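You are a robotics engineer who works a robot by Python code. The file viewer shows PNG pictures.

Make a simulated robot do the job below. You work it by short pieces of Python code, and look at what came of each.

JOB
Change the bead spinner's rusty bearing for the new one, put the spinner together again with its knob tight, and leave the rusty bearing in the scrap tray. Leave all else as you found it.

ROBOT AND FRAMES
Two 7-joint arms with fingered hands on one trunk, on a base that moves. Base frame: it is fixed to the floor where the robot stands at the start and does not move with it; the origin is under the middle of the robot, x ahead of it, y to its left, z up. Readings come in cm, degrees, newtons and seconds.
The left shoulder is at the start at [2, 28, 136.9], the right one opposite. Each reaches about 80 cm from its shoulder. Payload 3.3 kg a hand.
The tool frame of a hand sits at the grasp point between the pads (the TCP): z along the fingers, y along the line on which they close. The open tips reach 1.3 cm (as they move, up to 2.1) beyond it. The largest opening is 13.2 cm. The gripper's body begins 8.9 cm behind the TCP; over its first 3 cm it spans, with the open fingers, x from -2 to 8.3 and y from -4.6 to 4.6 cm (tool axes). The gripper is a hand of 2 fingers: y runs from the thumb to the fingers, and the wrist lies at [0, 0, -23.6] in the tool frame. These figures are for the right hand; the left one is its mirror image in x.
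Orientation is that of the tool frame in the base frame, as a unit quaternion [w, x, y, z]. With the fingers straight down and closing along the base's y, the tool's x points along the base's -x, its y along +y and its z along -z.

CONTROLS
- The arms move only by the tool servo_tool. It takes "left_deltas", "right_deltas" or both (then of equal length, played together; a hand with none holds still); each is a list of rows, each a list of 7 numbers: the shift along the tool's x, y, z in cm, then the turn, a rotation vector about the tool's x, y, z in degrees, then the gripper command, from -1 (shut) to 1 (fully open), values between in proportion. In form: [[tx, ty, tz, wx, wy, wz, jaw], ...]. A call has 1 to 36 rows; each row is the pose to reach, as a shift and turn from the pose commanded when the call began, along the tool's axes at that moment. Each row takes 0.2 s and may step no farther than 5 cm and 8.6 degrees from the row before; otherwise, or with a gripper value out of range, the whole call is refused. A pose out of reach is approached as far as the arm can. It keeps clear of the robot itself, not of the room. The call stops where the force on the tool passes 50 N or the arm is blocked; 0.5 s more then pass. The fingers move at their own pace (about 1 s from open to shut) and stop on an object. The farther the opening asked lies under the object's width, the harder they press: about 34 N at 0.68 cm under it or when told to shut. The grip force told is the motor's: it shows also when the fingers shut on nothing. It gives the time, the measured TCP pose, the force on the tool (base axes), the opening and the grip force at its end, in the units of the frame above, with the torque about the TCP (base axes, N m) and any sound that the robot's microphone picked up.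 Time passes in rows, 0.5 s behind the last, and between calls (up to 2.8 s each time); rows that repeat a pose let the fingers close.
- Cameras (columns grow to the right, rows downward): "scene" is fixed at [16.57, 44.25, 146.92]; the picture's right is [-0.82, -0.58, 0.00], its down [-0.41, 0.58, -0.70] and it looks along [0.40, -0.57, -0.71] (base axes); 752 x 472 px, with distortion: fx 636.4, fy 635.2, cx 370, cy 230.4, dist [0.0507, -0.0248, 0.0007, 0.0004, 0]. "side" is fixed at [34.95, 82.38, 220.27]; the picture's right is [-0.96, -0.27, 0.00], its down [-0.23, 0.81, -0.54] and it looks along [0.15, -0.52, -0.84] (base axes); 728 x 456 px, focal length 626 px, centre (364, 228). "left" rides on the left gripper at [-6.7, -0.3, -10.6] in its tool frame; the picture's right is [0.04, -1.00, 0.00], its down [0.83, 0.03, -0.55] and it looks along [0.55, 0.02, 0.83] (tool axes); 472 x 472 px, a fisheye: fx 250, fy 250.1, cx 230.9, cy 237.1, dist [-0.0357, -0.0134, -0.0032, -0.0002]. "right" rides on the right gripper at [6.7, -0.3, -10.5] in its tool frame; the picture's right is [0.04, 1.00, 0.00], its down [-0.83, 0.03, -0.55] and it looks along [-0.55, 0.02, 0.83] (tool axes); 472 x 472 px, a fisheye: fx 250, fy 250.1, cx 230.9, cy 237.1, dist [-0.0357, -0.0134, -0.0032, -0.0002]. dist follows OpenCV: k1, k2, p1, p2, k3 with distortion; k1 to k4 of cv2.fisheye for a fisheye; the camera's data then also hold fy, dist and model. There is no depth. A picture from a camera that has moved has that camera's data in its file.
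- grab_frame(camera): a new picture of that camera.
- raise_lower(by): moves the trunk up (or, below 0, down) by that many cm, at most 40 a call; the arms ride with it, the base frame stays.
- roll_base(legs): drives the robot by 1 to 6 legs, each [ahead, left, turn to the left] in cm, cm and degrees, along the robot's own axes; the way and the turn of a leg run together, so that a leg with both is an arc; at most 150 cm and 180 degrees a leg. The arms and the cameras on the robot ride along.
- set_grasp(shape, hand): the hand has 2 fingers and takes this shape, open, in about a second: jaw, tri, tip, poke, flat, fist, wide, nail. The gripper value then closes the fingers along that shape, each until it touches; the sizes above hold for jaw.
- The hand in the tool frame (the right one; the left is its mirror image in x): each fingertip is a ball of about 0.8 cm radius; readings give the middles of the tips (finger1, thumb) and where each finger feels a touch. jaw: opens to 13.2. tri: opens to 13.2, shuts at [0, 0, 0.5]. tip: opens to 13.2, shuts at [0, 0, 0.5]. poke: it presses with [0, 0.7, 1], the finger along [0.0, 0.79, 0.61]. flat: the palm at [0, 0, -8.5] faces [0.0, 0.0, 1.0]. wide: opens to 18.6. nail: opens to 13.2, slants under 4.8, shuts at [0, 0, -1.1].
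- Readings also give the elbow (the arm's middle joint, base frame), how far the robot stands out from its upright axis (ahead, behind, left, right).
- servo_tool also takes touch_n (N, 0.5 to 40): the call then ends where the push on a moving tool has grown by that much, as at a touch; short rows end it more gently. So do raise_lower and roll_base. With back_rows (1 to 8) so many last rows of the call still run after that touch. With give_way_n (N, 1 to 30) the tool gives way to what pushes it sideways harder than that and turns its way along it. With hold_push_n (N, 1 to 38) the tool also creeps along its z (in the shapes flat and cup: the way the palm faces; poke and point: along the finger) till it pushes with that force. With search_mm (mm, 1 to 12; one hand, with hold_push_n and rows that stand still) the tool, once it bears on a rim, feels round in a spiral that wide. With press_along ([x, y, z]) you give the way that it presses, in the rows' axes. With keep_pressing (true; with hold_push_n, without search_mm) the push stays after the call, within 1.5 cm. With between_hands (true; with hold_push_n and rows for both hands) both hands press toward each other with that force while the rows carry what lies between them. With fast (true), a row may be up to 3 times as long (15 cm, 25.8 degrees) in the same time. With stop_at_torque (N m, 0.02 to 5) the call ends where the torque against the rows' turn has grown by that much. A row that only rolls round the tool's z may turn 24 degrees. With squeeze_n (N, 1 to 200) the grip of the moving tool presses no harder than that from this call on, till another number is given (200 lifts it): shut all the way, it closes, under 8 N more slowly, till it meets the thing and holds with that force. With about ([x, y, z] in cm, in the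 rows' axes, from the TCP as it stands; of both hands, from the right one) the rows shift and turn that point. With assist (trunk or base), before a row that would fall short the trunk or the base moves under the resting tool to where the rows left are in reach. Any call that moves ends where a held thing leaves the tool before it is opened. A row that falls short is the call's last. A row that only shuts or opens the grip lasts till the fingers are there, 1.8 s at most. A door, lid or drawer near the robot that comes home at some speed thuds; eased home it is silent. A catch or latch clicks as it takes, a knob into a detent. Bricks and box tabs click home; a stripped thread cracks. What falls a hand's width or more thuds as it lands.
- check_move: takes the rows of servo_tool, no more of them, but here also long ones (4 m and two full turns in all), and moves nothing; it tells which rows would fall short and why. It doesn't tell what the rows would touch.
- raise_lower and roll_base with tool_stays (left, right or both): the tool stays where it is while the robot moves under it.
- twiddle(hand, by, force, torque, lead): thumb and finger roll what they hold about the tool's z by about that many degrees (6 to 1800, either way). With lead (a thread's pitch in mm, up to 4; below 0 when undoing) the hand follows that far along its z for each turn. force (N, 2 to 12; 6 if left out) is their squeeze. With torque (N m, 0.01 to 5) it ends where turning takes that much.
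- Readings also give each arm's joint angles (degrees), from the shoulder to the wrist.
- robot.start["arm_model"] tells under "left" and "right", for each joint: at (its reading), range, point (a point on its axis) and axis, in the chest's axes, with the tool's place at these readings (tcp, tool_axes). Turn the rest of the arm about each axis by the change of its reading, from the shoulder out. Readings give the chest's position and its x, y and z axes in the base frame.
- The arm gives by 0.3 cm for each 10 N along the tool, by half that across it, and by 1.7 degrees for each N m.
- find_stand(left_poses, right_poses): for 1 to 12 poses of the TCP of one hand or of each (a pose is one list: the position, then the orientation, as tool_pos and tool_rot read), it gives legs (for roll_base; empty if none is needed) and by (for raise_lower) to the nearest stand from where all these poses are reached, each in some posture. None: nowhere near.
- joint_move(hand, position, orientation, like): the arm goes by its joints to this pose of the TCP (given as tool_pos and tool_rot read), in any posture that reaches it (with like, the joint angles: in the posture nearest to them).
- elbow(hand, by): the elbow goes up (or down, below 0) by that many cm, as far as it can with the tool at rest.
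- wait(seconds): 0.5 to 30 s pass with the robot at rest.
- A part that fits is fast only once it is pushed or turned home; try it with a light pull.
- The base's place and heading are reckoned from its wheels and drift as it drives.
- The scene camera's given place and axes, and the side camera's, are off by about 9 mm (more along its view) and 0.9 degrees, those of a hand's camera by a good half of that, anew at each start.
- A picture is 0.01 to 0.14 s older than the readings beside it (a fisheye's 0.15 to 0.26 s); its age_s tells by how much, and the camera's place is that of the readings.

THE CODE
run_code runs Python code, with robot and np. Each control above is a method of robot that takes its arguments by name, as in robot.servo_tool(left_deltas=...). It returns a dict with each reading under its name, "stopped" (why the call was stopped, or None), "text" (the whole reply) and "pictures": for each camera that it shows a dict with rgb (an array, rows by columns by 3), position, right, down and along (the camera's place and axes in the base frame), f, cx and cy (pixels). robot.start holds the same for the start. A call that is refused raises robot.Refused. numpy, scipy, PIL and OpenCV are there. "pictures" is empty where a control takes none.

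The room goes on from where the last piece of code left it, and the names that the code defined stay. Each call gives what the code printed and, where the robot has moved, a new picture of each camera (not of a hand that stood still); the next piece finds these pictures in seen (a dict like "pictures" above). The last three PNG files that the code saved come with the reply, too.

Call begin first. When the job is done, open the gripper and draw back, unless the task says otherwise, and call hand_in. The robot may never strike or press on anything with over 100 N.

Request:
begin()

```text
The code runs in /workdir/runs/start0.
t: 0.0
left_tool_pos: [33.66, 8.23, 94.88]
left_tool_rot: [-0.001, 0.0, 1.0, 0.0]
left_force: [0.0, -0.1, -0.5]
left_torque: [-0.04, -0.04, 0.01]
left_finger_gap: 13.16
left_grasp_force: 0.1
left_shape: jaw
left_fingertips: [[0.04, 7.43, 0.44], [0.07, -7.46, 0.48]]
left_joint angles: [16.8, -6.6, -36.5, 97.4, 11.1, -115.0, 116.6]
left_elbow: [12.47, 22.9, 109.86]
right_tool_pos: [29.47, -18.37, 98.83]
right_tool_rot: [-0.001, 0.001, 1.0, 0.0]
right_force: [-0.5, 0.0, -0.8]
right_torque: [-0.01, -0.03, -0.03]
right_finger_gap: 13.18
right_grasp_force: 0.0
right_shape: jaw
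right_fingertips: [[0.0, 7.41, 0.52], [-0.06, -7.4, 0.45]]
right_joint angles: [81.2, 25.4, -97.5, 118.1, -83.8, -12.5, 92.6]
right_elbow: [29.16, -37.72, 132.17]
trunk travel left (down, up): [-65.0, 11.1]
robot x, y, heading: [0.06, -0.22, 0.0]
stands out: [42.8, 28.0, 33.7, 43.9]
chest position: [0.38, -0.11, 136.84]
chest axes: [[1.0, 0.0, -0.0052], [0.0, 1.0, 0.0007], [0.0052, -0.0007, 1.0]]
at 0 s; pictures: scene, right, left, side
```

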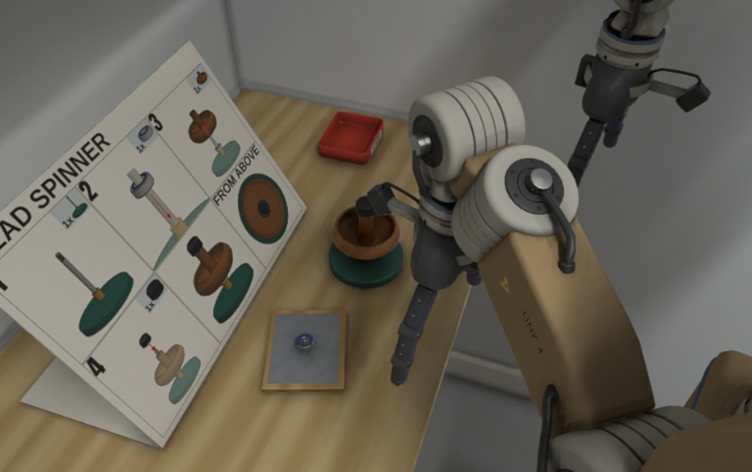

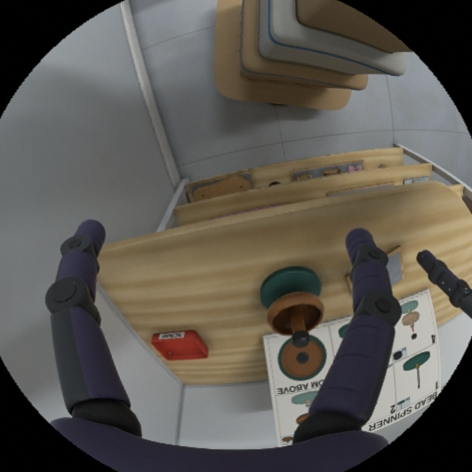

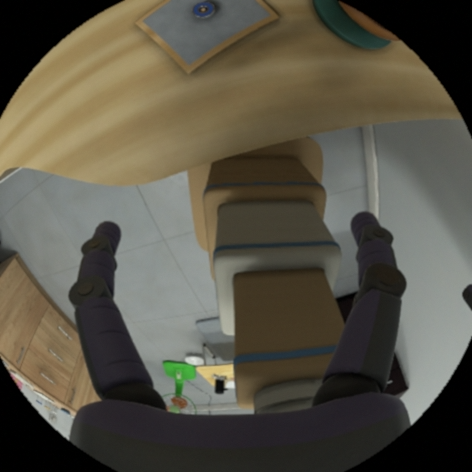

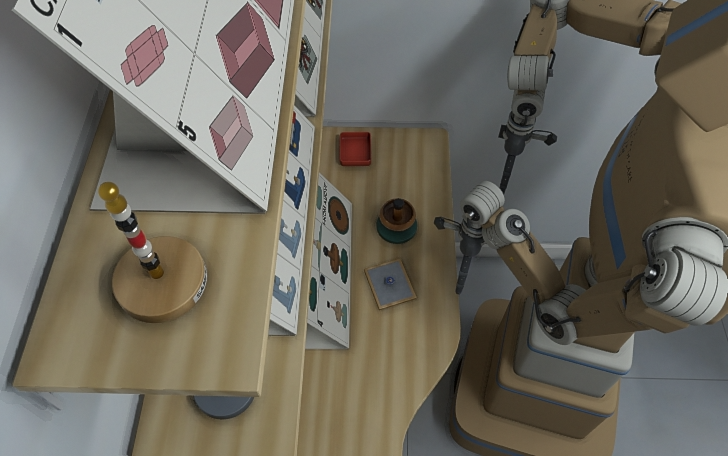

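```python
import numpy as np, cv2
from PIL import Image
st=robot.start
print(st.keys())
P=st['pictures']
for k,v in P.items():
    print(k,{a:(b if a!='rgb' else b.shape) for a,b in v.items()})
def crop(p,x0,y0,x1,y1,s,name):
    im=Image.fromarray(p['rgb'][y0:y1,x0:x1]).resize((int((x1-x0)*s),int((y1-y0)*s)),Image.BICUBIC); im.save(name)
crop(P['scene'],0,30,320,450,3,'a.png')
crop(P['scene'],250,100,450,400,4,'b.png')
crop(P['side'],290,110,470,360,4,'c.png')
print(st['arm_model'])
```

```text
dict_keys(['stopped', 'text', 't', 'left_tool_pos', 'left_tool_rot', 'left_force', 'left_torque', 'left_finger_gap', 'left_grasp_force', 'left_shape', 'left_fingertips', 'left_joint angles', 'left_elbow', 'right_tool_pos', 'right_tool_rot', 'right_force', 'right_torque', 'right_finger_gap', 'right_grasp_force', 'right_shape', 'right_fingertips', 'right_joint angles', 'right_elbow', 'trunk travel left (down, up)', 'robot x, y, heading', 'stands out', 'chest position', 'chest axes', 'pictures', 'arm_model'])
scene {'position': array([ 16.57,  44.25, 146.92]), 'right': array([-0.8173, -0.5763,  0.    ]), 'down': array([-0.4114,  0.5835, -0.7002]), 'along': array([ 0.4035, -0.5722, -0.714 ]), 'f': 636.4, 'cx': 370.0, 'cy': 230.4, 'fy': 635.2, 'dist': array([ 0.0507, -0.0248,  0.0007,  0.0004,  0.    ]), 'model': 'radial', 'age_s': 0.043, 'rgb': (472, 752, 3)}
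right {'position': array([ 22.67, -18.51, 109.32]), 'right': array([-4.050e-02,  9.992e-01,  3.000e-04]), 'down': array([0.8335, 0.0337, 0.5516]), 'along': array([ 0.5512,  0.0226, -0.8341]), 'f': 250.0, 'cx': 230.9, 'cy': 237.1, 'fy': 250.1, 'dist': array([-0.0357, -0.0134, -0.0032, -0.0002]), 'model': 'fisheye', 'age_s': 0.253, 'rgb': (472, 472, 3)}
left {'position': array([ 40.29,   7.93, 105.4 ]), 'right': array([-4.100e-02, -9.992e-01, -5.000e-04]), 'down': array([-0.8323,  0.0339,  0.5534]), 'along': array([-0.5529,  0.0232, -0.833 ]), 'f': 250.0, 'cx': 230.9, 'cy': 237.1, 'fy': 250.1, 'dist': array([-0.0357, -0.0134, -0.0032, -0.0002]), 'model': 'fisheye', 'age_s': 0.167, 'rgb': (472, 472, 3)}
side {'position': array([ 34.95,  82.38, 220.27]), 'right': array([-0.9618, -0.2736,  0.    ]), 'down': array([-0.2309,  0.8117, -0.5365]), 'along': array([ 0.1468, -0.516 , -0.8439]), 'f': 626.4, 'cx': 364.0, 'cy': 228.0, 'age_s': 0.024, 'rgb': (456, 728, 3)}
{'left': {'at': [16.82, -6.58, -36.53, 97.38, 11.14, -114.99, 116.65], 'range': [[-66.0, 170.0], [-23.0, 147.0], [-147.0, 147.0], [2.0, 144.0], [-84.0, 84.0], [-115.0, 115.0], [-172.0, 172.0]], 'point': [[1.56, 21.52, 0.08], [1.56, 28.12, 0.07], [4.1, 27.11, -8.22], [12.14, 23.09, -26.74], [27.19, 11.24, -20.97], [32.9, 8.36, -17.94], [32.94, 8.36, -23.44]], 'axis': [[0.0, -1.0, 0.0007], [0.9563, 0.0002, 0.2924], [-0.2904, 0.1153, 0.9499], [-0.5961, -0.7984, -0.0854], [-0.3842, 0.1902, 0.9034], [-0.4486, -0.8937, -0.0026], [-0.0074, 0.0008, 1.0]], 'slides': [False, False, False, False, False, False, False], 'tcp': [33.07, 8.34, -41.57], 'tool_axes': [[-1.0, 0.0002, -0.0074], [0.0002, 1.0, -0.0008], [0.0074, -0.0008, -1.0]]}, 'right': {'at': [81.21, 25.42, -97.51, 118.13, -83.79, -12.52, 92.58], 'range': [[-66.0, 170.0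], [-23.0, 147.0], [-147.0, 147.0], [2.0, 144.0], [-84.0, 84.0], [-115.0, 115.0], [-172.0, 172.0]], 'point': [[1.56, -21.32, 0.11], [1.56, -27.92, 0.12], [9.36, -31.67, -1.06], [28.7, -37.89, -4.36], [30.14, -18.12, -7.08], [28.65, -18.2, -14.0], [28.69, -18.21, -19.5]], 'axis': [[0.0, -1.0, 0.0007], [-0.1497, -0.0007, -0.9887], [0.893, -0.4293, -0.1349], [0.2039, 0.1188, 0.9718], [0.9767, 0.0434, -0.2102], [-0.0447, 0.999, -0.0014], [0.0068, -0.0011, -1.0]], 'slides': [False, False, False, False, False, False, False], 'tcp': [28.81, -18.23, -37.63], 'tool_axes': [[-1.0, 0.0002, -0.0068], [0.0002, 1.0, -0.0011], [0.0068, -0.0011, -1.0]]}}
at 0 s; pictures: a.png, b.png, c.png
```

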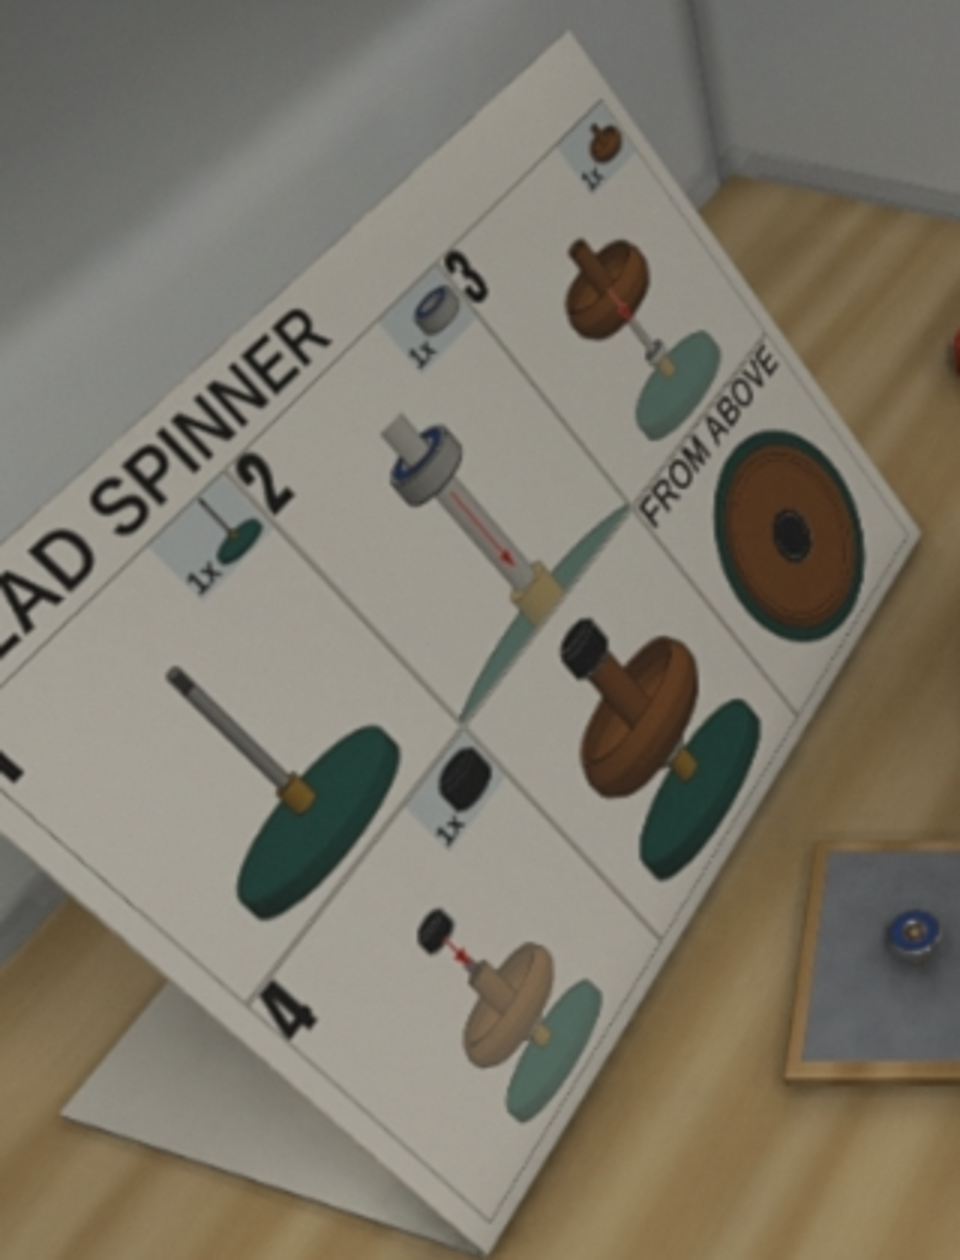

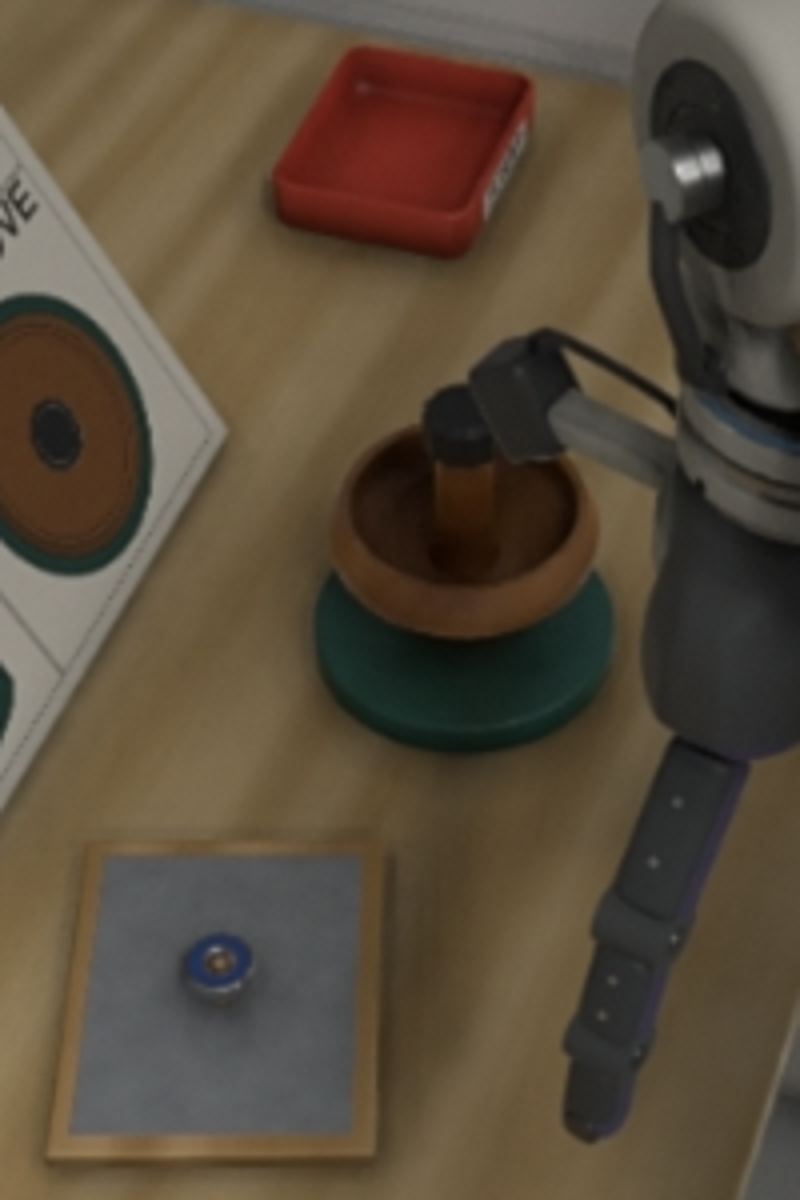

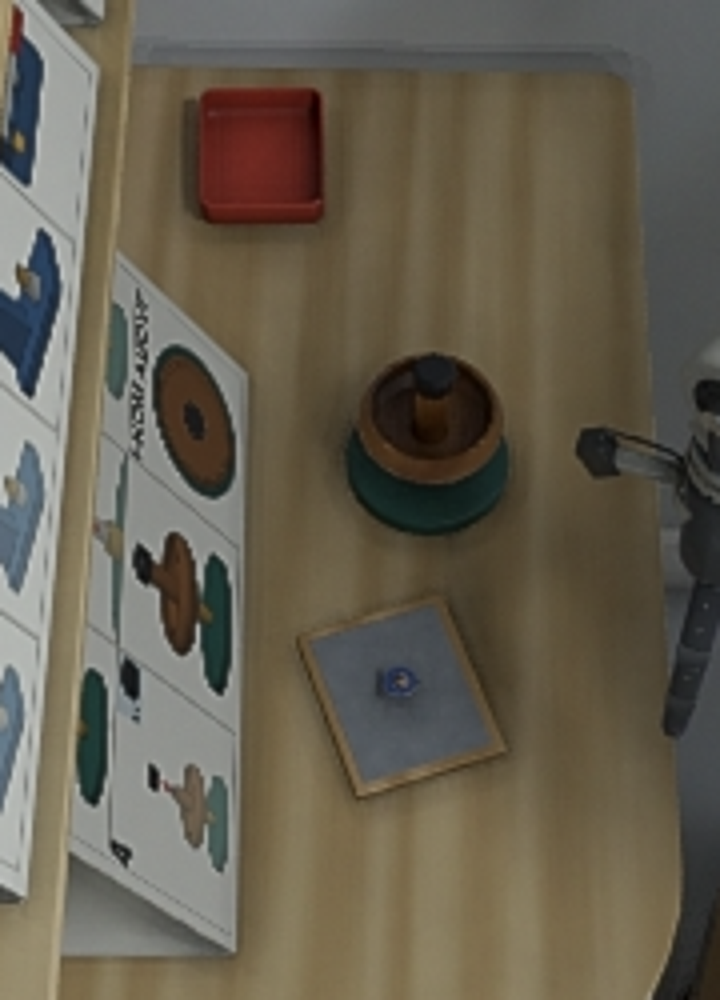

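```python
from scipy.spatial.transform import Rotation as R
from scipy.optimize import least_squares
def Kof(p): return np.array([[p['f'],0,p['cx']],[0,p.get('fy',p['f']),p['cy']],[0,0,1.]])
def ray(p,u,v):
    pt=np.array([[[u,v]]],float); m=p.get('model')
    if m=='fisheye': n=cv2.fisheye.undistortPoints(pt,Kof(p),np.array(p['dist']).reshape(4,1))[0,0]
    elif m=='radial': n=cv2.undistortPoints(pt,Kof(p),np.array(p['dist']))[0,0]
    else: n=np.array([(u-p['cx'])/p['f'],(v-p['cy'])/p['f']])
    d=n[0]*np.array(p['right'])+n[1]*np.array(p['down'])+np.array(p['along'])
    return np.array(p['position'],float),d/np.linalg.norm(d)
def proj(p,X):
    X=np.atleast_2d(np.array(X,float))-p['position']
    c=np.stack([X@p['right'],X@p['down'],X@p['along']],1); m=p.get('model')
    if m=='fisheye':
        r=np.hypot(c[:,0],c[:,1]); th=np.arctan2(r,c[:,2]); k=p['dist']
        td=th*(1+k[0]*th**2+k[1]*th**4+k[2]*th**6+k[3]*th**8); s=td/np.maximum(r,1e-9)
        return np.stack([p['f']*c[:,0]*s+p['cx'],p['fy']*c[:,1]*s+p['cy']],1)
    d=np.array(p['dist']) if m=='radial' else np.zeros(5)
    return cv2.projectPoints(c,np.zeros(3),np.zeros(3),Kof(p),d)[0][:,0]
def tri(*obs):
    A=np.zeros((3,3));b=np.zeros(3);rs=[ray(*o) for o in obs]
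    for o,d in rs:
        M=np.eye(3)-np.outer(d,d);A+=M;b+=M@o
    X=np.linalg.solve(A,b)
    return X.round(2),[round(float(np.linalg.norm(np.cross(X-o,d))),2) for o,d in rs]
def onz(p,u,v,z):
    o,d=ray(p,u,v); return (o+d*(z-o[2])/d[2]).round(2)
S,D,L,Rr=P['scene'],P['side'],P['left'],P['right']
print('knob top',tri((S,250+460/4,100+410/4),(D,290+434/4,110+370/4),(Rr,302,341)))
print('bearing',tri((S,250+218/4,100+960/4),(D,290+400/4,110+681/4),(L,205,9)))
print('tray corner',tri((S,250+375/4,100+1157/4),(D,290+507/4,110+748/4),(L,189,72)))
print('tray corner',tri((S,250+387/4,100+842/4),(D,290+445/4,110+597/4),(L,279,16)))
print('tray corner',tri((S,250+50/4,100+1157/4),(D,290+360/4,110+797/4),(L,137,23)))
print('scrap',tri((S,250+400/4,100+135/4),(D,290+262/4,110+148/4),(Rr,180,346)))
print('card corner',tri((S,307,208),(D,352,203),(Rr,263,337)))
print('card corner',tri((S,162,447),(D,349,347),(Rr,430,289)))
print('card top',tri((S,190,41),(D,319,173)))
crop(Rr,130,220,472,460,3,'a.png')
crop(L,120,0,420,120,4,'b.png')
```

```text
knob top (array([52.14, -6.5 , 90.07]), [1.13, 0.94, 0.83])
bearing (array([49.54, 10.5 , 80.57]), [0.91, 0.89, 0.74])
tray corner (array([42.24, 12.37, 78.46]), [0.78, 1.1, 0.79])
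tray corner (array([48.35,  3.56, 80.34]), [0.9, 0.87, 1.04])
tray corner (array([50.08, 18.04, 78.66]), [0.84, 0.92, 0.69])
scrap (array([ 69.65, -27.24,  81.14]), [1.53, 1.24, 0.36])
card corner (array([65.33, -9.5 , 80.11]), [1.45, 0.91, 1.03])
card corner (array([53.94, 30.29, 80.41]), [0.76, 0.56, 0.65])
card top (array([ 66.63,   5.85, 113.25]), [0.25, 0.25])
at 0 s; pictures: a.png, b.png
```

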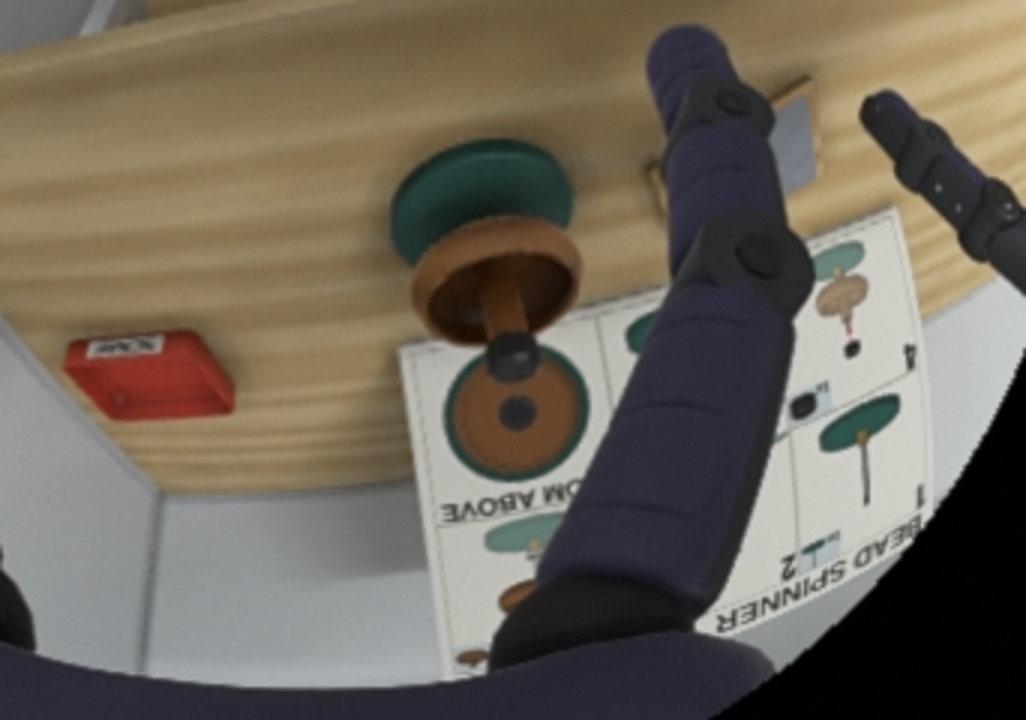

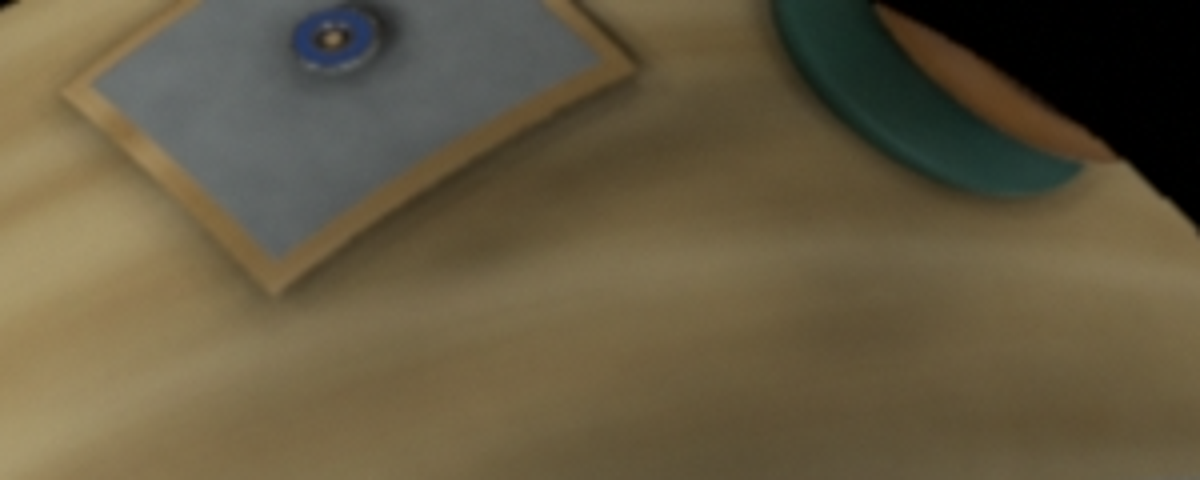

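```python
DOWN=[0,0,1,0]
def q2R(q): return R.from_quat([q[1],q[2],q[3],q[0]]).as_matrix()
def R2q(M):
    q=R.from_matrix(M).as_quat(); return [float(q[3]),float(q[0]),float(q[1]),float(q[2])]
def Rz(a): return R.from_euler('z',a,degrees=True).as_matrix()
RD=q2R(DOWN)
for ps in ([[52,-6.5,82],[52,-6.5,102]],[[52,-6.5,82],[52,-6.5,102],[49.5,10.5,80]],[[68,-27,84]],[[52,-6.5,82],[52,-6.5,102],[49.5,10.5,80],[68,-27,84]]):
    r=robot.find_stand(right_poses=[p+DOWN for p in ps]); print(r['text'])
for name,pts in dict(edge=[(450,130),(455,230),(460,330),(440,380),(405,450)],wall=[(330,127),(445,127)]).items():
    print(name,[onz(D,u,v,79.5) for u,v in pts])
print([onz(S,u,v,79.5) for u,v in [(470,290),(440,380),(415,470),(405,120),(245,90)]])
print([onz(Rr,u,v,79.5) for u,v in [(100,245),(200,222),(300,203),(400,185),(183,384)]])
```

```text
legs: [[15.0, 7.5, 0.0]]
by: -10.0
legs: [[15.0, 15.0, 0.0]]
by: -20.0
legs: [[15.0, 0.0, 0.0], [0.0, 0.0, 15.0]]
by: -20.0
legs: [[15.0, 7.5, 0.0], [0.0, 0.0, 15.0]]
by: -20.0
edge [array([ 44.37, -43.68,  79.5 ]), array([36.01, -9.7 , 79.5 ]), array([29.18, 18.02, 79.5 ]), array([31.2 , 31.48, 79.5 ]), array([35.22, 48.86, 79.5 ])]
wall [array([ 78.86, -35.09,  79.5 ]), array([ 46.04, -44.42,  79.5 ])]
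[array([37.05, -8.33, 79.5 ]), array([33.26,  5.99, 79.5 ]), array([29.84, 17.02, 79.5 ]), array([ 65.51, -35.99,  79.5 ]), array([ 95.35, -26.56,  79.5 ])]
[array([ 44.79, -39.05,  79.5 ]), array([ 40.05, -22.08,  79.5 ]), array([36.46, -8.56, 79.5 ]), array([31.82,  7.69, 79.5 ]), array([ 97.38, -30.3 ,  79.5 ])]
at 0 s; pictures: scene, side
```

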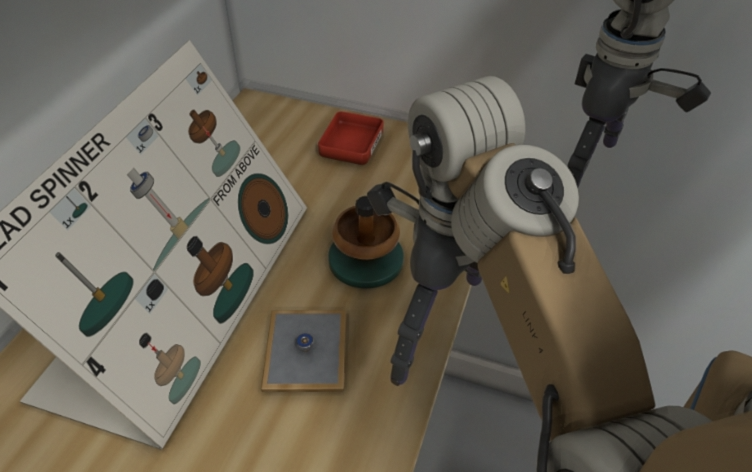

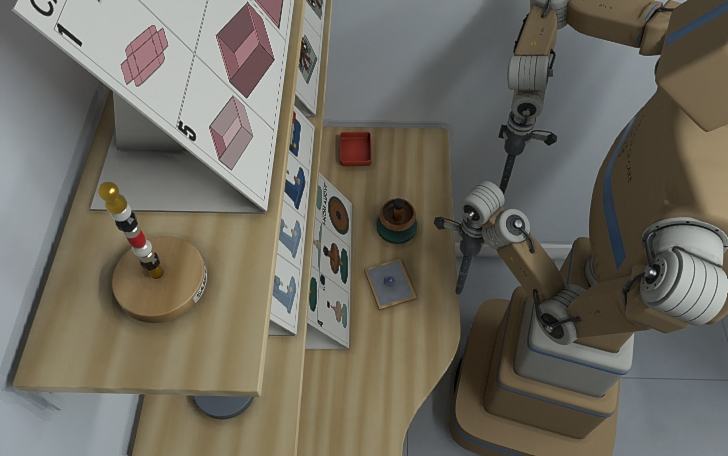

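```python
AM=st['arm_model']
def fk(h,q,full=False):
    m=AM[h]; Rm=np.eye(3); t=np.zeros(3); pts=[]
    for i in range(7):
        p=np.array(m['point'][i]); a=np.array(m['axis'][i]); a=a/np.linalg.norm(a)
        pts.append(Rm@p+t)
        Ri=R.from_rotvec(a*np.radians(q[i]-m['at'][i])).as_matrix()
        t=t+Rm@(p-Ri@p); Rm=Rm@Ri
    T=Rm@np.array(m['tcp'])+t; A=Rm@np.array(m['tool_axes']).T
    return (T,A,np.array(pts)) if full else (T,A)
for e in (2,10,20,30,45,60,90):
    q=list(AM['right']['at']); q[3]=e; T,A,pts=fk('right',q,True); print(e,np.linalg.norm(pts[5]-pts[1]).round(1))
crop(Rr,150,0,472,230,3,'a.png')
crop(L,150,100,400,420,3,'b.png')
crop(D,420,200,728,456,3,'c.png')
print('base corner',tri((Rr,350,106),(L,190,168)))
for z in (10,20,30,40,60,80): print(z,onz(Rr,283,107,z),onz(Rr,283,88,z),onz(Rr,290,76,z),onz(Rr,300,60,z),onz(Rr,283,163,z),onz(Rr,283,184,z))
```

```text
2 50.3
10 50.5
20 50.4
30 50.0
45 48.7
60 46.6
90 40.2
base corner (array([20.24, 19.51, 35.95]), [1.79, 1.79])
10 [26.79  2.   10.  ] [18.79  1.42 10.  ] [13.22  3.87 10.  ] [ 5.37  7.51 10.  ] [50.57  4.31 10.  ] [60.05  5.46 10.  ]
20 [26.37 -0.07 20.  ] [19.18 -0.58 20.  ] [14.17  1.62 20.  ] [ 7.11  4.89 20.  ] [47.76  2.01 20.  ] [56.28  3.05 20.  ]
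30 [25.96 -2.13 30.  ] [19.57 -2.59 30.  ] [15.12 -0.63 30.  ] [ 8.85  2.27 30.  ] [44.95 -0.28 30.  ] [52.52  0.64 30.  ]
40 [25.54 -4.2  40.  ] [19.96 -4.6  40.  ] [16.07 -2.89 40.  ] [10.59 -0.35 40.  ] [42.14 -2.58 40.  ] [48.76 -1.78 40.  ]
60 [24.71 -8.33 60.  ] [20.74 -8.61 60.  ] [17.98 -7.4  60.  ] [14.08 -5.59 60.  ] [36.52 -7.18 60.  ] [41.23 -6.61 60.  ]
80 [ 23.88 -12.46  80.  ] [ 21.52 -12.63  80.  ] [ 19.88 -11.9   80.  ] [ 17.56 -10.83  80.  ] [ 30.91 -11.77  80.  ] [ 33.7  -11.43  80.  ]
at 0 s; pictures: a.png, b.png, c.png
```

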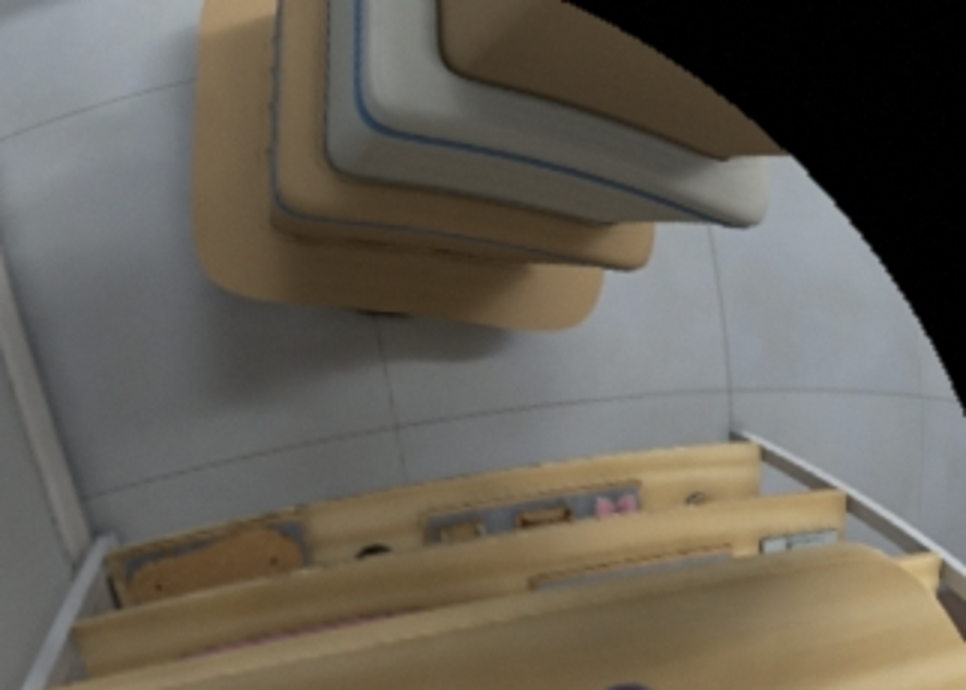

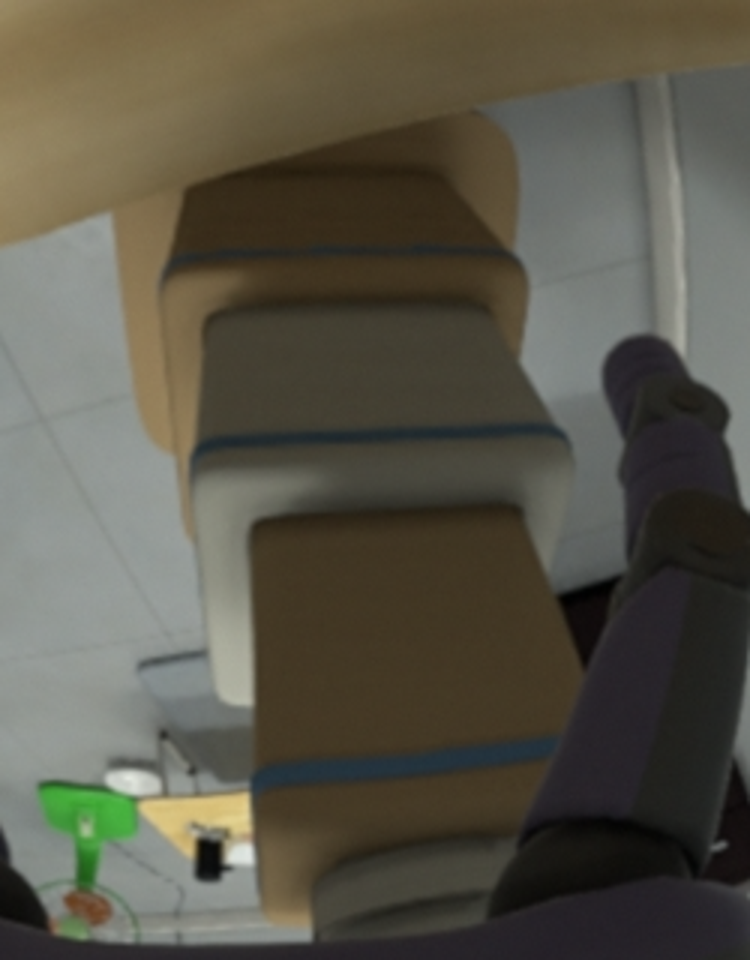

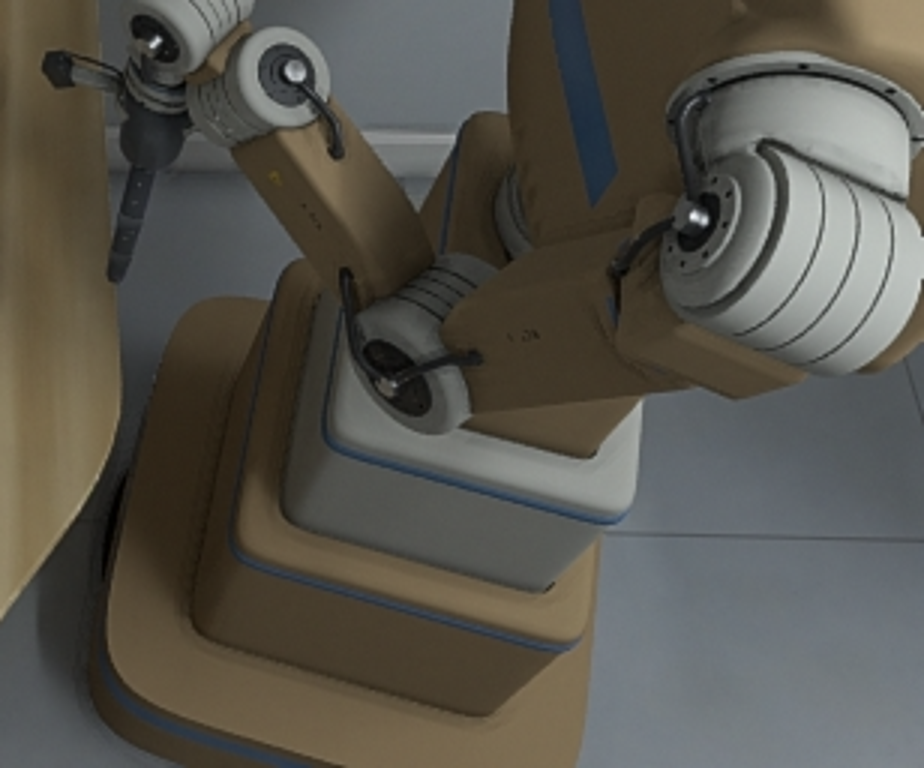

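```python
last=dict(st)
def upd(r,show=True,hands=('left','right')):
    for k,v in r.items():
        if k!='pictures': last[k]=v
    if show: pr(r,hands)
    return r
def pr(r,hands=('left','right')):
    print('t',r.get('t'),'stopped:',r.get('stopped'))
    for h in hands:
        if h+'_tool_pos' in r:
            print(' ',h,'pos',r[h+'_tool_pos'],'rot',r[h+'_tool_rot'],'F',r.get(h+'_force'),'T',r.get(h+'_torque'),'gap',r.get(h+'_finger_gap'),'gf',r.get(h+'_grasp_force'),'q',r.get(h+'_joint angles'),'elb',r.get(h+'_elbow'))
    known=('t:','left_','right_','trunk travel','robot x','stands out','chest ')
    for ln in r.get('text','').split('\n'):
        if ln.strip() and (not ln.startswith(known) or 'touch' in ln or 'mean' in ln): print('  |',ln)
def pose(h): return np.array(last[h+'_tool_pos'],float),q2R(last[h+'_tool_rot'])
JAW={'left':1.0,'right':1.0}
def mkrows(h,pos=None,Rm=None,jaw=None,step=2.5,astep=7,hold=0,n=None):
    p0,R0=pose(h)
    pos=p0 if pos is None else np.array(pos,float); Rm=R0 if Rm is None else Rm
    d=R0.T@(pos-p0); w=R.from_matrix(R0.T@Rm).as_rotvec(degrees=True)
    if n is None: n=int(max(1,np.ceil(np.linalg.norm(d)/step),np.ceil(np.linalg.norm(w)/astep)))
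    j=JAW[h] if jaw is None else jaw
    rows=[[*map(float,d*(i+1)/n),*map(float,w*(i+1)/n),float(j)] for i in range(n)]
    return rows+[rows[-1]]*hold
def go(h,pos=None,Rm=None,jaw=None,step=2.5,astep=7,hold=0,show=True,n=None,**kw):
    rows=mkrows(h,pos,Rm,jaw,step,astep,hold,n)
    if jaw is not None: JAW[h]=jaw
    return upd(robot.servo_tool(**{h+'_deltas':rows},**kw),show,(h,))
def chk(h,pos=None,Rm=None,n=None):
    print(robot.check_move(**{h+'_deltas':mkrows(h,pos,Rm,n=n)})['text'])
r=go('left',[30,22,102])
print(r['text'])
```

```text
t 0.8 stopped: None
  left pos [33.55, 8.52, 95.08] rot [-0.001, 0.0, 1.0, 0.001] F [0.2, 0.3, -0.1] T [0.0, 0.01, -0.03] gap 13.16 gf 0.0 q [16.6, -6.3, -36.4, 98.1, 11.1, -115.5, 116.5] elb [12.52, 23.21, 109.8]
  | left hand out of reach, approached as far as the arm can: row 1 (row 1: joint 6 at its end (1 is at the shoulder); short by 2.0 cm and 0.0 degrees)
  | left joints allow a turn about the tool's z of: [10.0, -60.0]
t: 0.8
left_tool_pos: [33.55, 8.52, 95.08]
left_tool_rot: [-0.001, 0.0, 1.0, 0.001]
left_force: [0.2, 0.3, -0.1]
left_torque: [0.0, 0.01, -0.03]
left_finger_gap: 13.16
left_grasp_force: 0.0
left_shape: jaw
left_fingertips: [[0.04, 7.43, 0.44], [0.07, -7.46, 0.48]]
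left_joint angles: [16.6, -6.3, -36.4, 98.1, 11.1, -115.5, 116.5]
left_elbow: [12.52, 23.21, 109.8]
left hand out of reach, approached as far as the arm can: row 1 (row 1: joint 6 at its end (1 is at the shoulder); short by 2.0 cm and 0.0 degrees)
right_tool_pos: [29.46, -18.4, 98.8]
right_tool_rot: [-0.002, 0.001, 1.0, 0.001]
right_force: [-0.8, -0.1, 0.7]
right_torque: [-0.02, 0.0, 0.05]
right_finger_gap: 13.18
right_grasp_force: 0.2
right_shape: jaw
right_fingertips: [[0.0, 7.41, 0.52], [-0.06, -7.4, 0.45]]
right_joint angles: [81.1, 25.5, -97.5, 118.1, -83.7, -12.5, 92.4]
right_elbow: [29.14, -38.0, 132.12]
left joints allow a turn about the tool's z of: [10.0, -60.0]
trunk travel left (down, up): [-65.0, 11.1]
robot x, y, heading: [0.06, -0.22, 0.0]
stands out: [42.7, 28.0, 33.7, 43.9]
chest position: [0.38, -0.11, 136.84]
chest axes: [[1.0, 0.0, -0.0052], [0.0, 1.0, 0.0007], [0.0052, -0.0007, 1.0]]
at 1 s; pictures: scene, side
```

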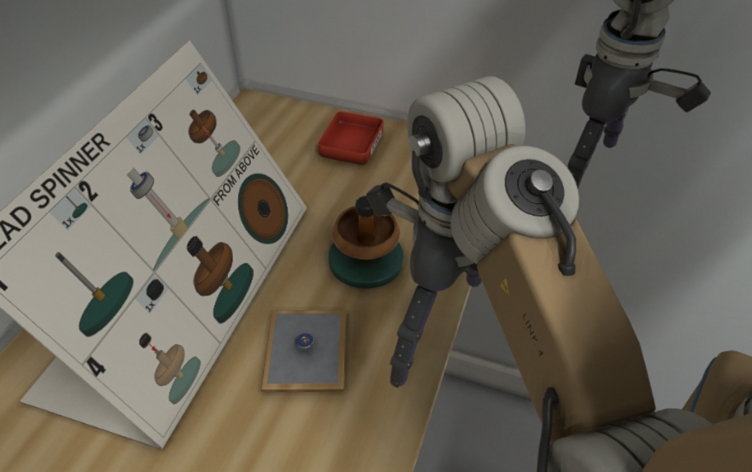

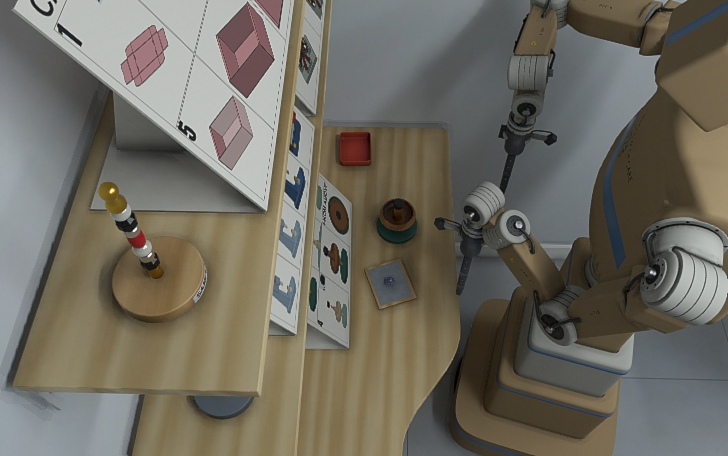

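```python
def chest():
    return np.array(last['chest position']),np.array(last['chest axes']).T
def fkb(h,q):
    c,A=chest(); T,Rm,pts=fk(h,q,True); return c+A@T,A@Rm,c+pts@A.T
q0=np.array(last['left_joint angles']); q1=np.array([81.2,25.4,-97.5,118.1,-83.8,-12.5,92.6])
for s in np.linspace(0,1,9):
    T,A,pts=fkb('left',q0+(q1-q0)*s); print(T.round(1),A[:,2].round(2),A[:,0].round(2),pts[3].round(0),pts[5].round(0))
```

```text
[33.1  8.5 95.2] [ 0.  0. -1.] [-1.  0. -0.] [ 12.  23. 110.] [ 33.   8. 119.]
[ 41.5   5.8 100.3] [ 0.39 -0.01 -0.92] [-0.85  0.36 -0.37] [ 16.  25. 111.] [ 32.   6. 122.]
[ 45.9   1.  106.2] [ 0.65 -0.15 -0.75] [-0.48  0.68 -0.56] [ 19.  27. 113.] [ 31.   5. 124.]
[ 45.9  -4.2 110.1] [ 0.72 -0.36 -0.6 ] [-0.01  0.85 -0.52] [ 22.  28. 116.] [ 29.   4. 124.]
[ 42.8  -7.6 110.6] [ 0.64 -0.53 -0.56] [ 0.42  0.84 -0.33] [ 25.  30. 119.] [ 28.   5. 124.]
[ 38.4  -7.4 107.8] [ 0.47 -0.61 -0.64] [ 0.73  0.68 -0.1 ] [ 27.  32. 122.] [ 27.   7. 123.]
[ 34.4  -2.6 103.4] [ 0.3  -0.53 -0.79] [0.91 0.41 0.06] [ 28.  34. 125.] [ 27.  10. 122.]
[31.4  6.5 99.8] [ 0.14 -0.31 -0.94] [0.98 0.16 0.09] [ 29.  36. 129.] [ 28.  14. 122.]
[29.  18.3 99.1] [ 0.  0. -1.] [1. 0. 0.] [ 29.  38. 132.] [ 29.  18. 123.]
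at 1 s; pictures: none, as the robot has not moved
```

```python
go('right',[29,-27,101])
try:
    r=upd(robot.joint_move(hand='left',position=[29,24,101],orientation=[0,1,0,0],like=[81.2,25.4,-97.5,118.1,-83.8,-12.5,92.6]))
    print(last['stands out'])
except robot.Refused as e: print('refused',e)
```

```text
t 2.2 stopped: None
  right pos [29.42, -27.01, 101.12] rot [-0.001, 0.001, 1.0, 0.001] F [-0.8, 0.6, 0.0] T [-0.02, -0.02, 0.0] gap 13.18 gf 0.1 q [96.8, 41.6, -113.5, 127.1, -71.6, -7.3, 83.2] elb [25.63, -45.07, 138.37]
  | right joints allow a turn about the tool's z of: [90.0, -250.0]
t 5.1 stopped: None
  left pos [29.08, 24.02, 100.82] rot [0.001, 1.0, 0.001, 0.0] F [-0.2, 0.8, -0.3] T [0.01, -0.01, -0.01] gap 13.16 gf 0.0 q [92.9, 35.9, -110.8, 125.4, -72.8, -9.3, 87.8] elb [27.28, 42.6, 137.93]
  right pos [29.4, -27.01, 101.15] rot [-0.002, 0.001, 1.0, 0.0] F [0.2, 0.3, -0.1] T [0.02, 0.02, -0.04] gap 13.18 gf 0.1 q [95.7, 41.6, -113.9, 126.4, -71.1, -8.4, 82.5] elb [25.62, -45.28, 138.55]
[35.0, 28.0, 49.7, 52.4]
at 5 s; pictures: scene, right, left, side
```

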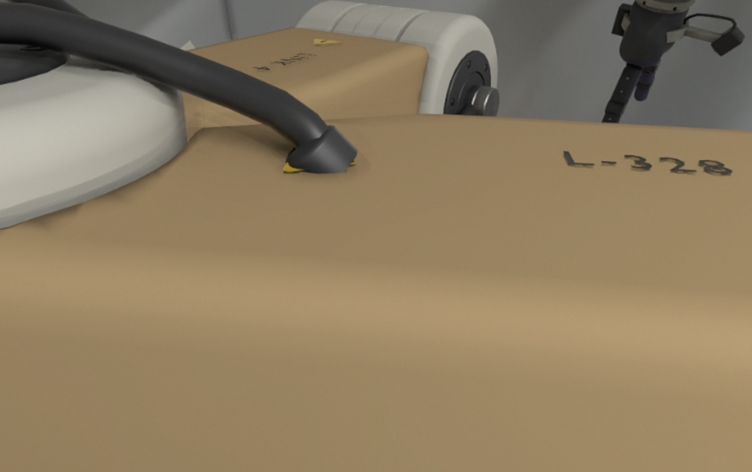

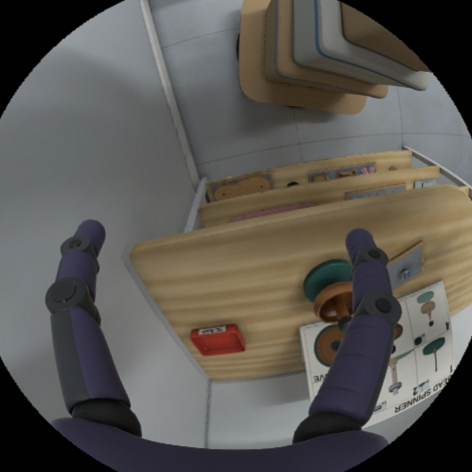

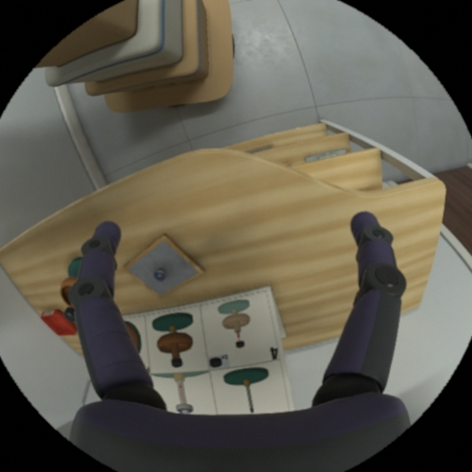

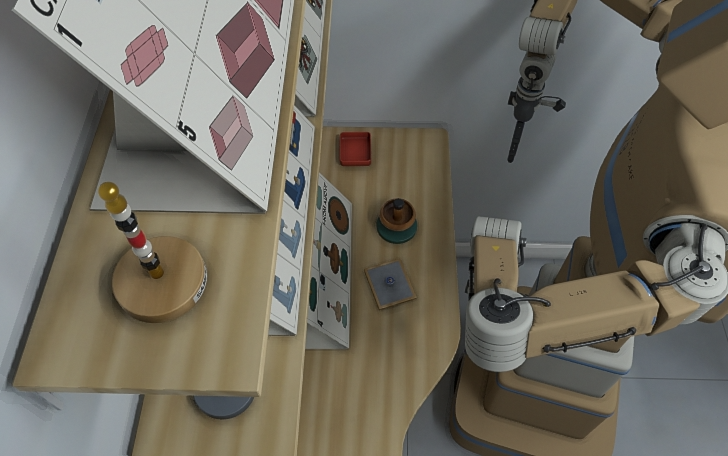

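```python
TH=15.9
def uv(X): 
    X=np.array(X,float); return (Rz(-TH)@X).round(2)
def xy(u,v,z): return Rz(TH)@np.array([u,v,z],float)
p=seen['right']
for px in [(147,15),(165,80),(190,170)]: print('baseboard',uv(onz(p,*px,0)),uv(onz(p,px[0]-5,px[1],8)))
for px in [(133,255),(170,320),(208,378),(200,232),(300,212)]: print('table',uv(onz(p,*px,79.5)))
p=seen['left']
for px in [(60,212),(130,177),(205,149),(270,163),(360,195)]: print('table',uv(onz(p,*px,79.5)))
r=upd(robot.roll_base(legs=[[0,0,15.9]]))
r=upd(robot.roll_base(legs=[[11,0,0]],touch_n=15))
print(last['robot x, y, heading'],last['stands out'],last['chest position'])
```

```text
baseboard [-39.35 -58.17   0.  ] [-36.76 -58.42   8.  ]
baseboard [ -0.66 -58.21   0.  ] [ -0.38 -58.35   8.  ]
baseboard [ 44.49 -59.3    0.  ] [ 41.72 -59.52   8.  ]
table [ 34.5 -54.6  79.5]
table [ 52.55 -55.    79.5 ]
table [ 83.55 -56.2   79.5 ]
table [ 32.84 -41.64  79.5 ]
table [ 32.92 -26.14  79.5 ]
table [ 34.01 -16.21  79.5 ]
table [34.07  0.08 79.5 ]
table [34.25 11.61 79.5 ]
table [38.7  19.13 79.5 ]
table [47.07 31.75 79.5 ]
t 6.6 stopped: None
  left pos [21.38, 31.04, 100.86] rot [0.001, 0.99, 0.14, 0.0] F [0.1, 0.3, -0.4] T [-0.02, 0.03, -0.01] gap 13.16 gf 0.0 q [93.0, 36.0, -110.7, 125.6, -72.9, -9.2, 87.9] elb [14.47, 48.73, 137.74]
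  right pos [35.46, -17.85, 101.03] rot [-0.001, -0.139, 0.99, 0.0] F [0.3, -0.3, -0.4] T [0.01, 0.01, -0.01] gap 13.18 gf 0.0 q [95.7, 41.6, -113.9, 126.4, -71.1, -8.4, 82.6] elb [37.25, -36.49, 138.63]
t 9.3 stopped: None
  left pos [31.7, 34.03, 100.86] rot [0.001, 0.99, 0.14, 0.0] F [-1.0, 0.4, 0.0] T [0.02, 0.01, 0.01] gap 13.16 gf 0.0 q [93.0, 36.0, -110.7, 125.8, -72.9, -9.3, 88.1] elb [24.75, 52.08, 137.88]
  right pos [45.81, -14.84, 101.27] rot [-0.001, -0.139, 0.99, 0.0] F [-0.4, -0.2, -0.8] T [0.01, 0.0, -0.01] gap 13.18 gf 0.0 q [95.7, 41.7, -113.9, 126.7, -71.1, -8.5, 82.7] elb [47.57, -33.83, 138.37]
[10.47, 3.34, 15.8] [35.0, 30.9, 49.7, 52.4] [10.97, 3.15, 137.5]
at 9 s; pictures: scene, right, left, side
```

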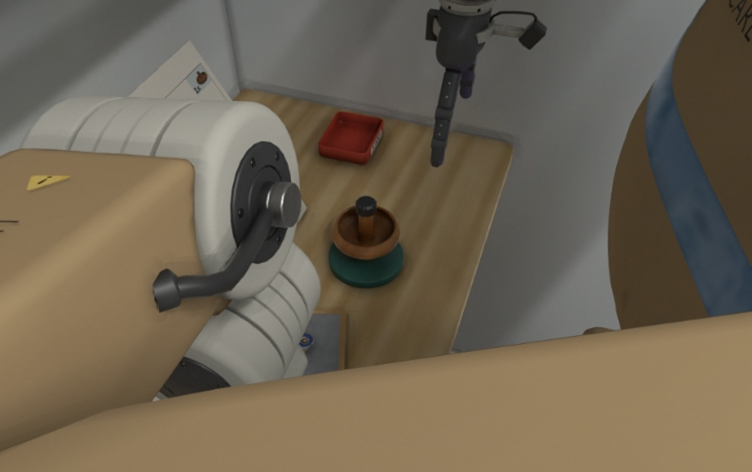

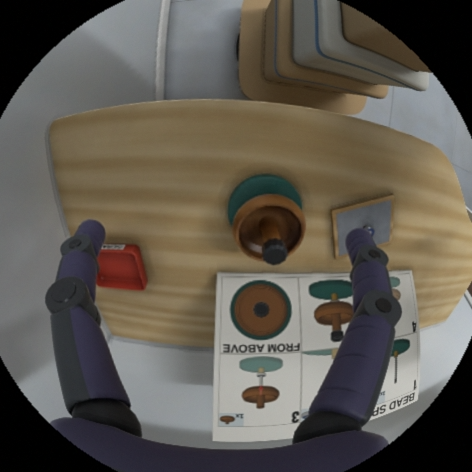

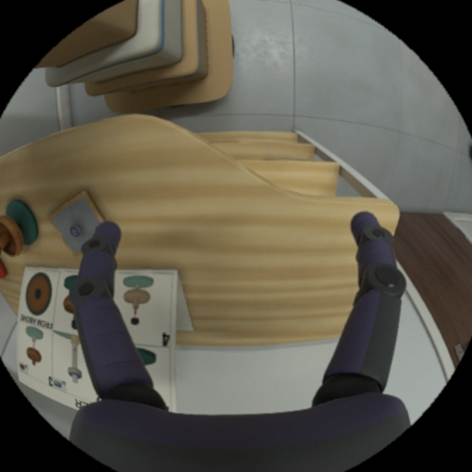

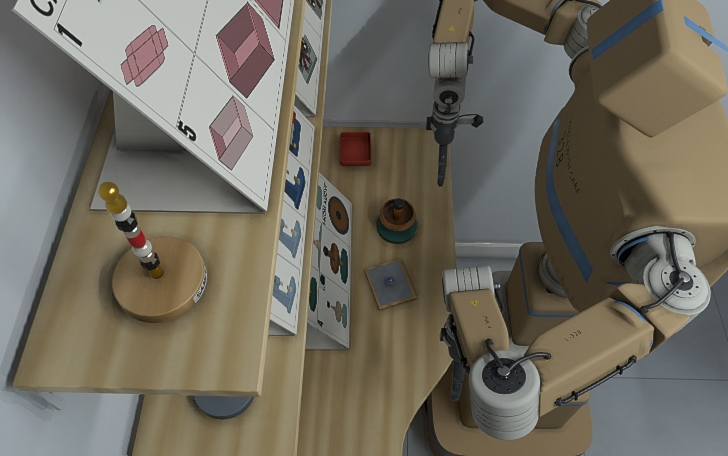

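```python
RT=Rz(TH)@RD
views=[]
def snap(h,tag='',store=True):
    r=robot.grab_frame(camera=h)
    p=r['pictures'][h]
    if h in('left','right'):
        if h+'_tool_pos' in r: upd(r,False)
        p=dict(p); p['tp'],p['tR']=pose(h); p['tag']=tag; p['h']=h; p['tips']=np.array(last[h+'_fingertips'])
        if store: views.append(p)
    return p
p=snap('right','a0')
print(robot.grab_frame(camera='right').keys())
go('right',xy(46,-20.5,98),RT)
p=snap('right','a1')
r=upd(robot.raise_lower(by=-12,tool_stays='both'))
print(last['stands out'],last['chest position'],last['chest axes'])
p=snap('right','a2')
crop(p,136,150,336,350,5,'a.png')
```

```text
dict_keys(['stopped', 'text', 'taken', 'pictures'])
t 11.3 stopped: None
  right pos [49.56, -7.26, 98.1] rot [-0.001, -0.139, 0.99, 0.0] F [0.0, -0.2, 0.0] T [0.0, -0.03, -0.03] gap 13.18 gf 0.1 q [90.0, 25.8, -112.0, 105.0, -68.6, -5.7, 78.1] elb [49.25, -25.76, 136.57]
  | right joints allow a turn about the tool's z of: [100.0, -260.0]
t 13.8 stopped: None
  left pos [31.66, 34.06, 100.91] rot [0.001, 0.99, 0.14, 0.0] F [0.4, 0.1, -0.4] T [-0.04, 0.02, -0.03] gap 13.16 gf 0.1 q [112.0, 38.6, -100.4, 134.4, -80.5, 13.7, 95.5] elb [22.73, 52.3, 133.98]
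  right pos [49.56, -7.28, 98.14] rot [-0.001, -0.139, 0.99, 0.0] F [-0.4, 0.7, 0.1] T [-0.02, -0.02, 0.02] gap 13.18 gf 0.1 q [106.8, 28.6, -104.3, 114.7, -78.2, 10.0, 85.4] elb [48.48, -27.27, 132.48]
[38.8, 30.9, 50.4, 45.8] [11.0, 2.97, 125.6] [[0.961, 0.276, -0.016], [-0.2761, 0.9611, -0.0002], [0.0153, 0.0046, 0.9999]]
at 14 s; pictures: scene, right, side, a.png
```

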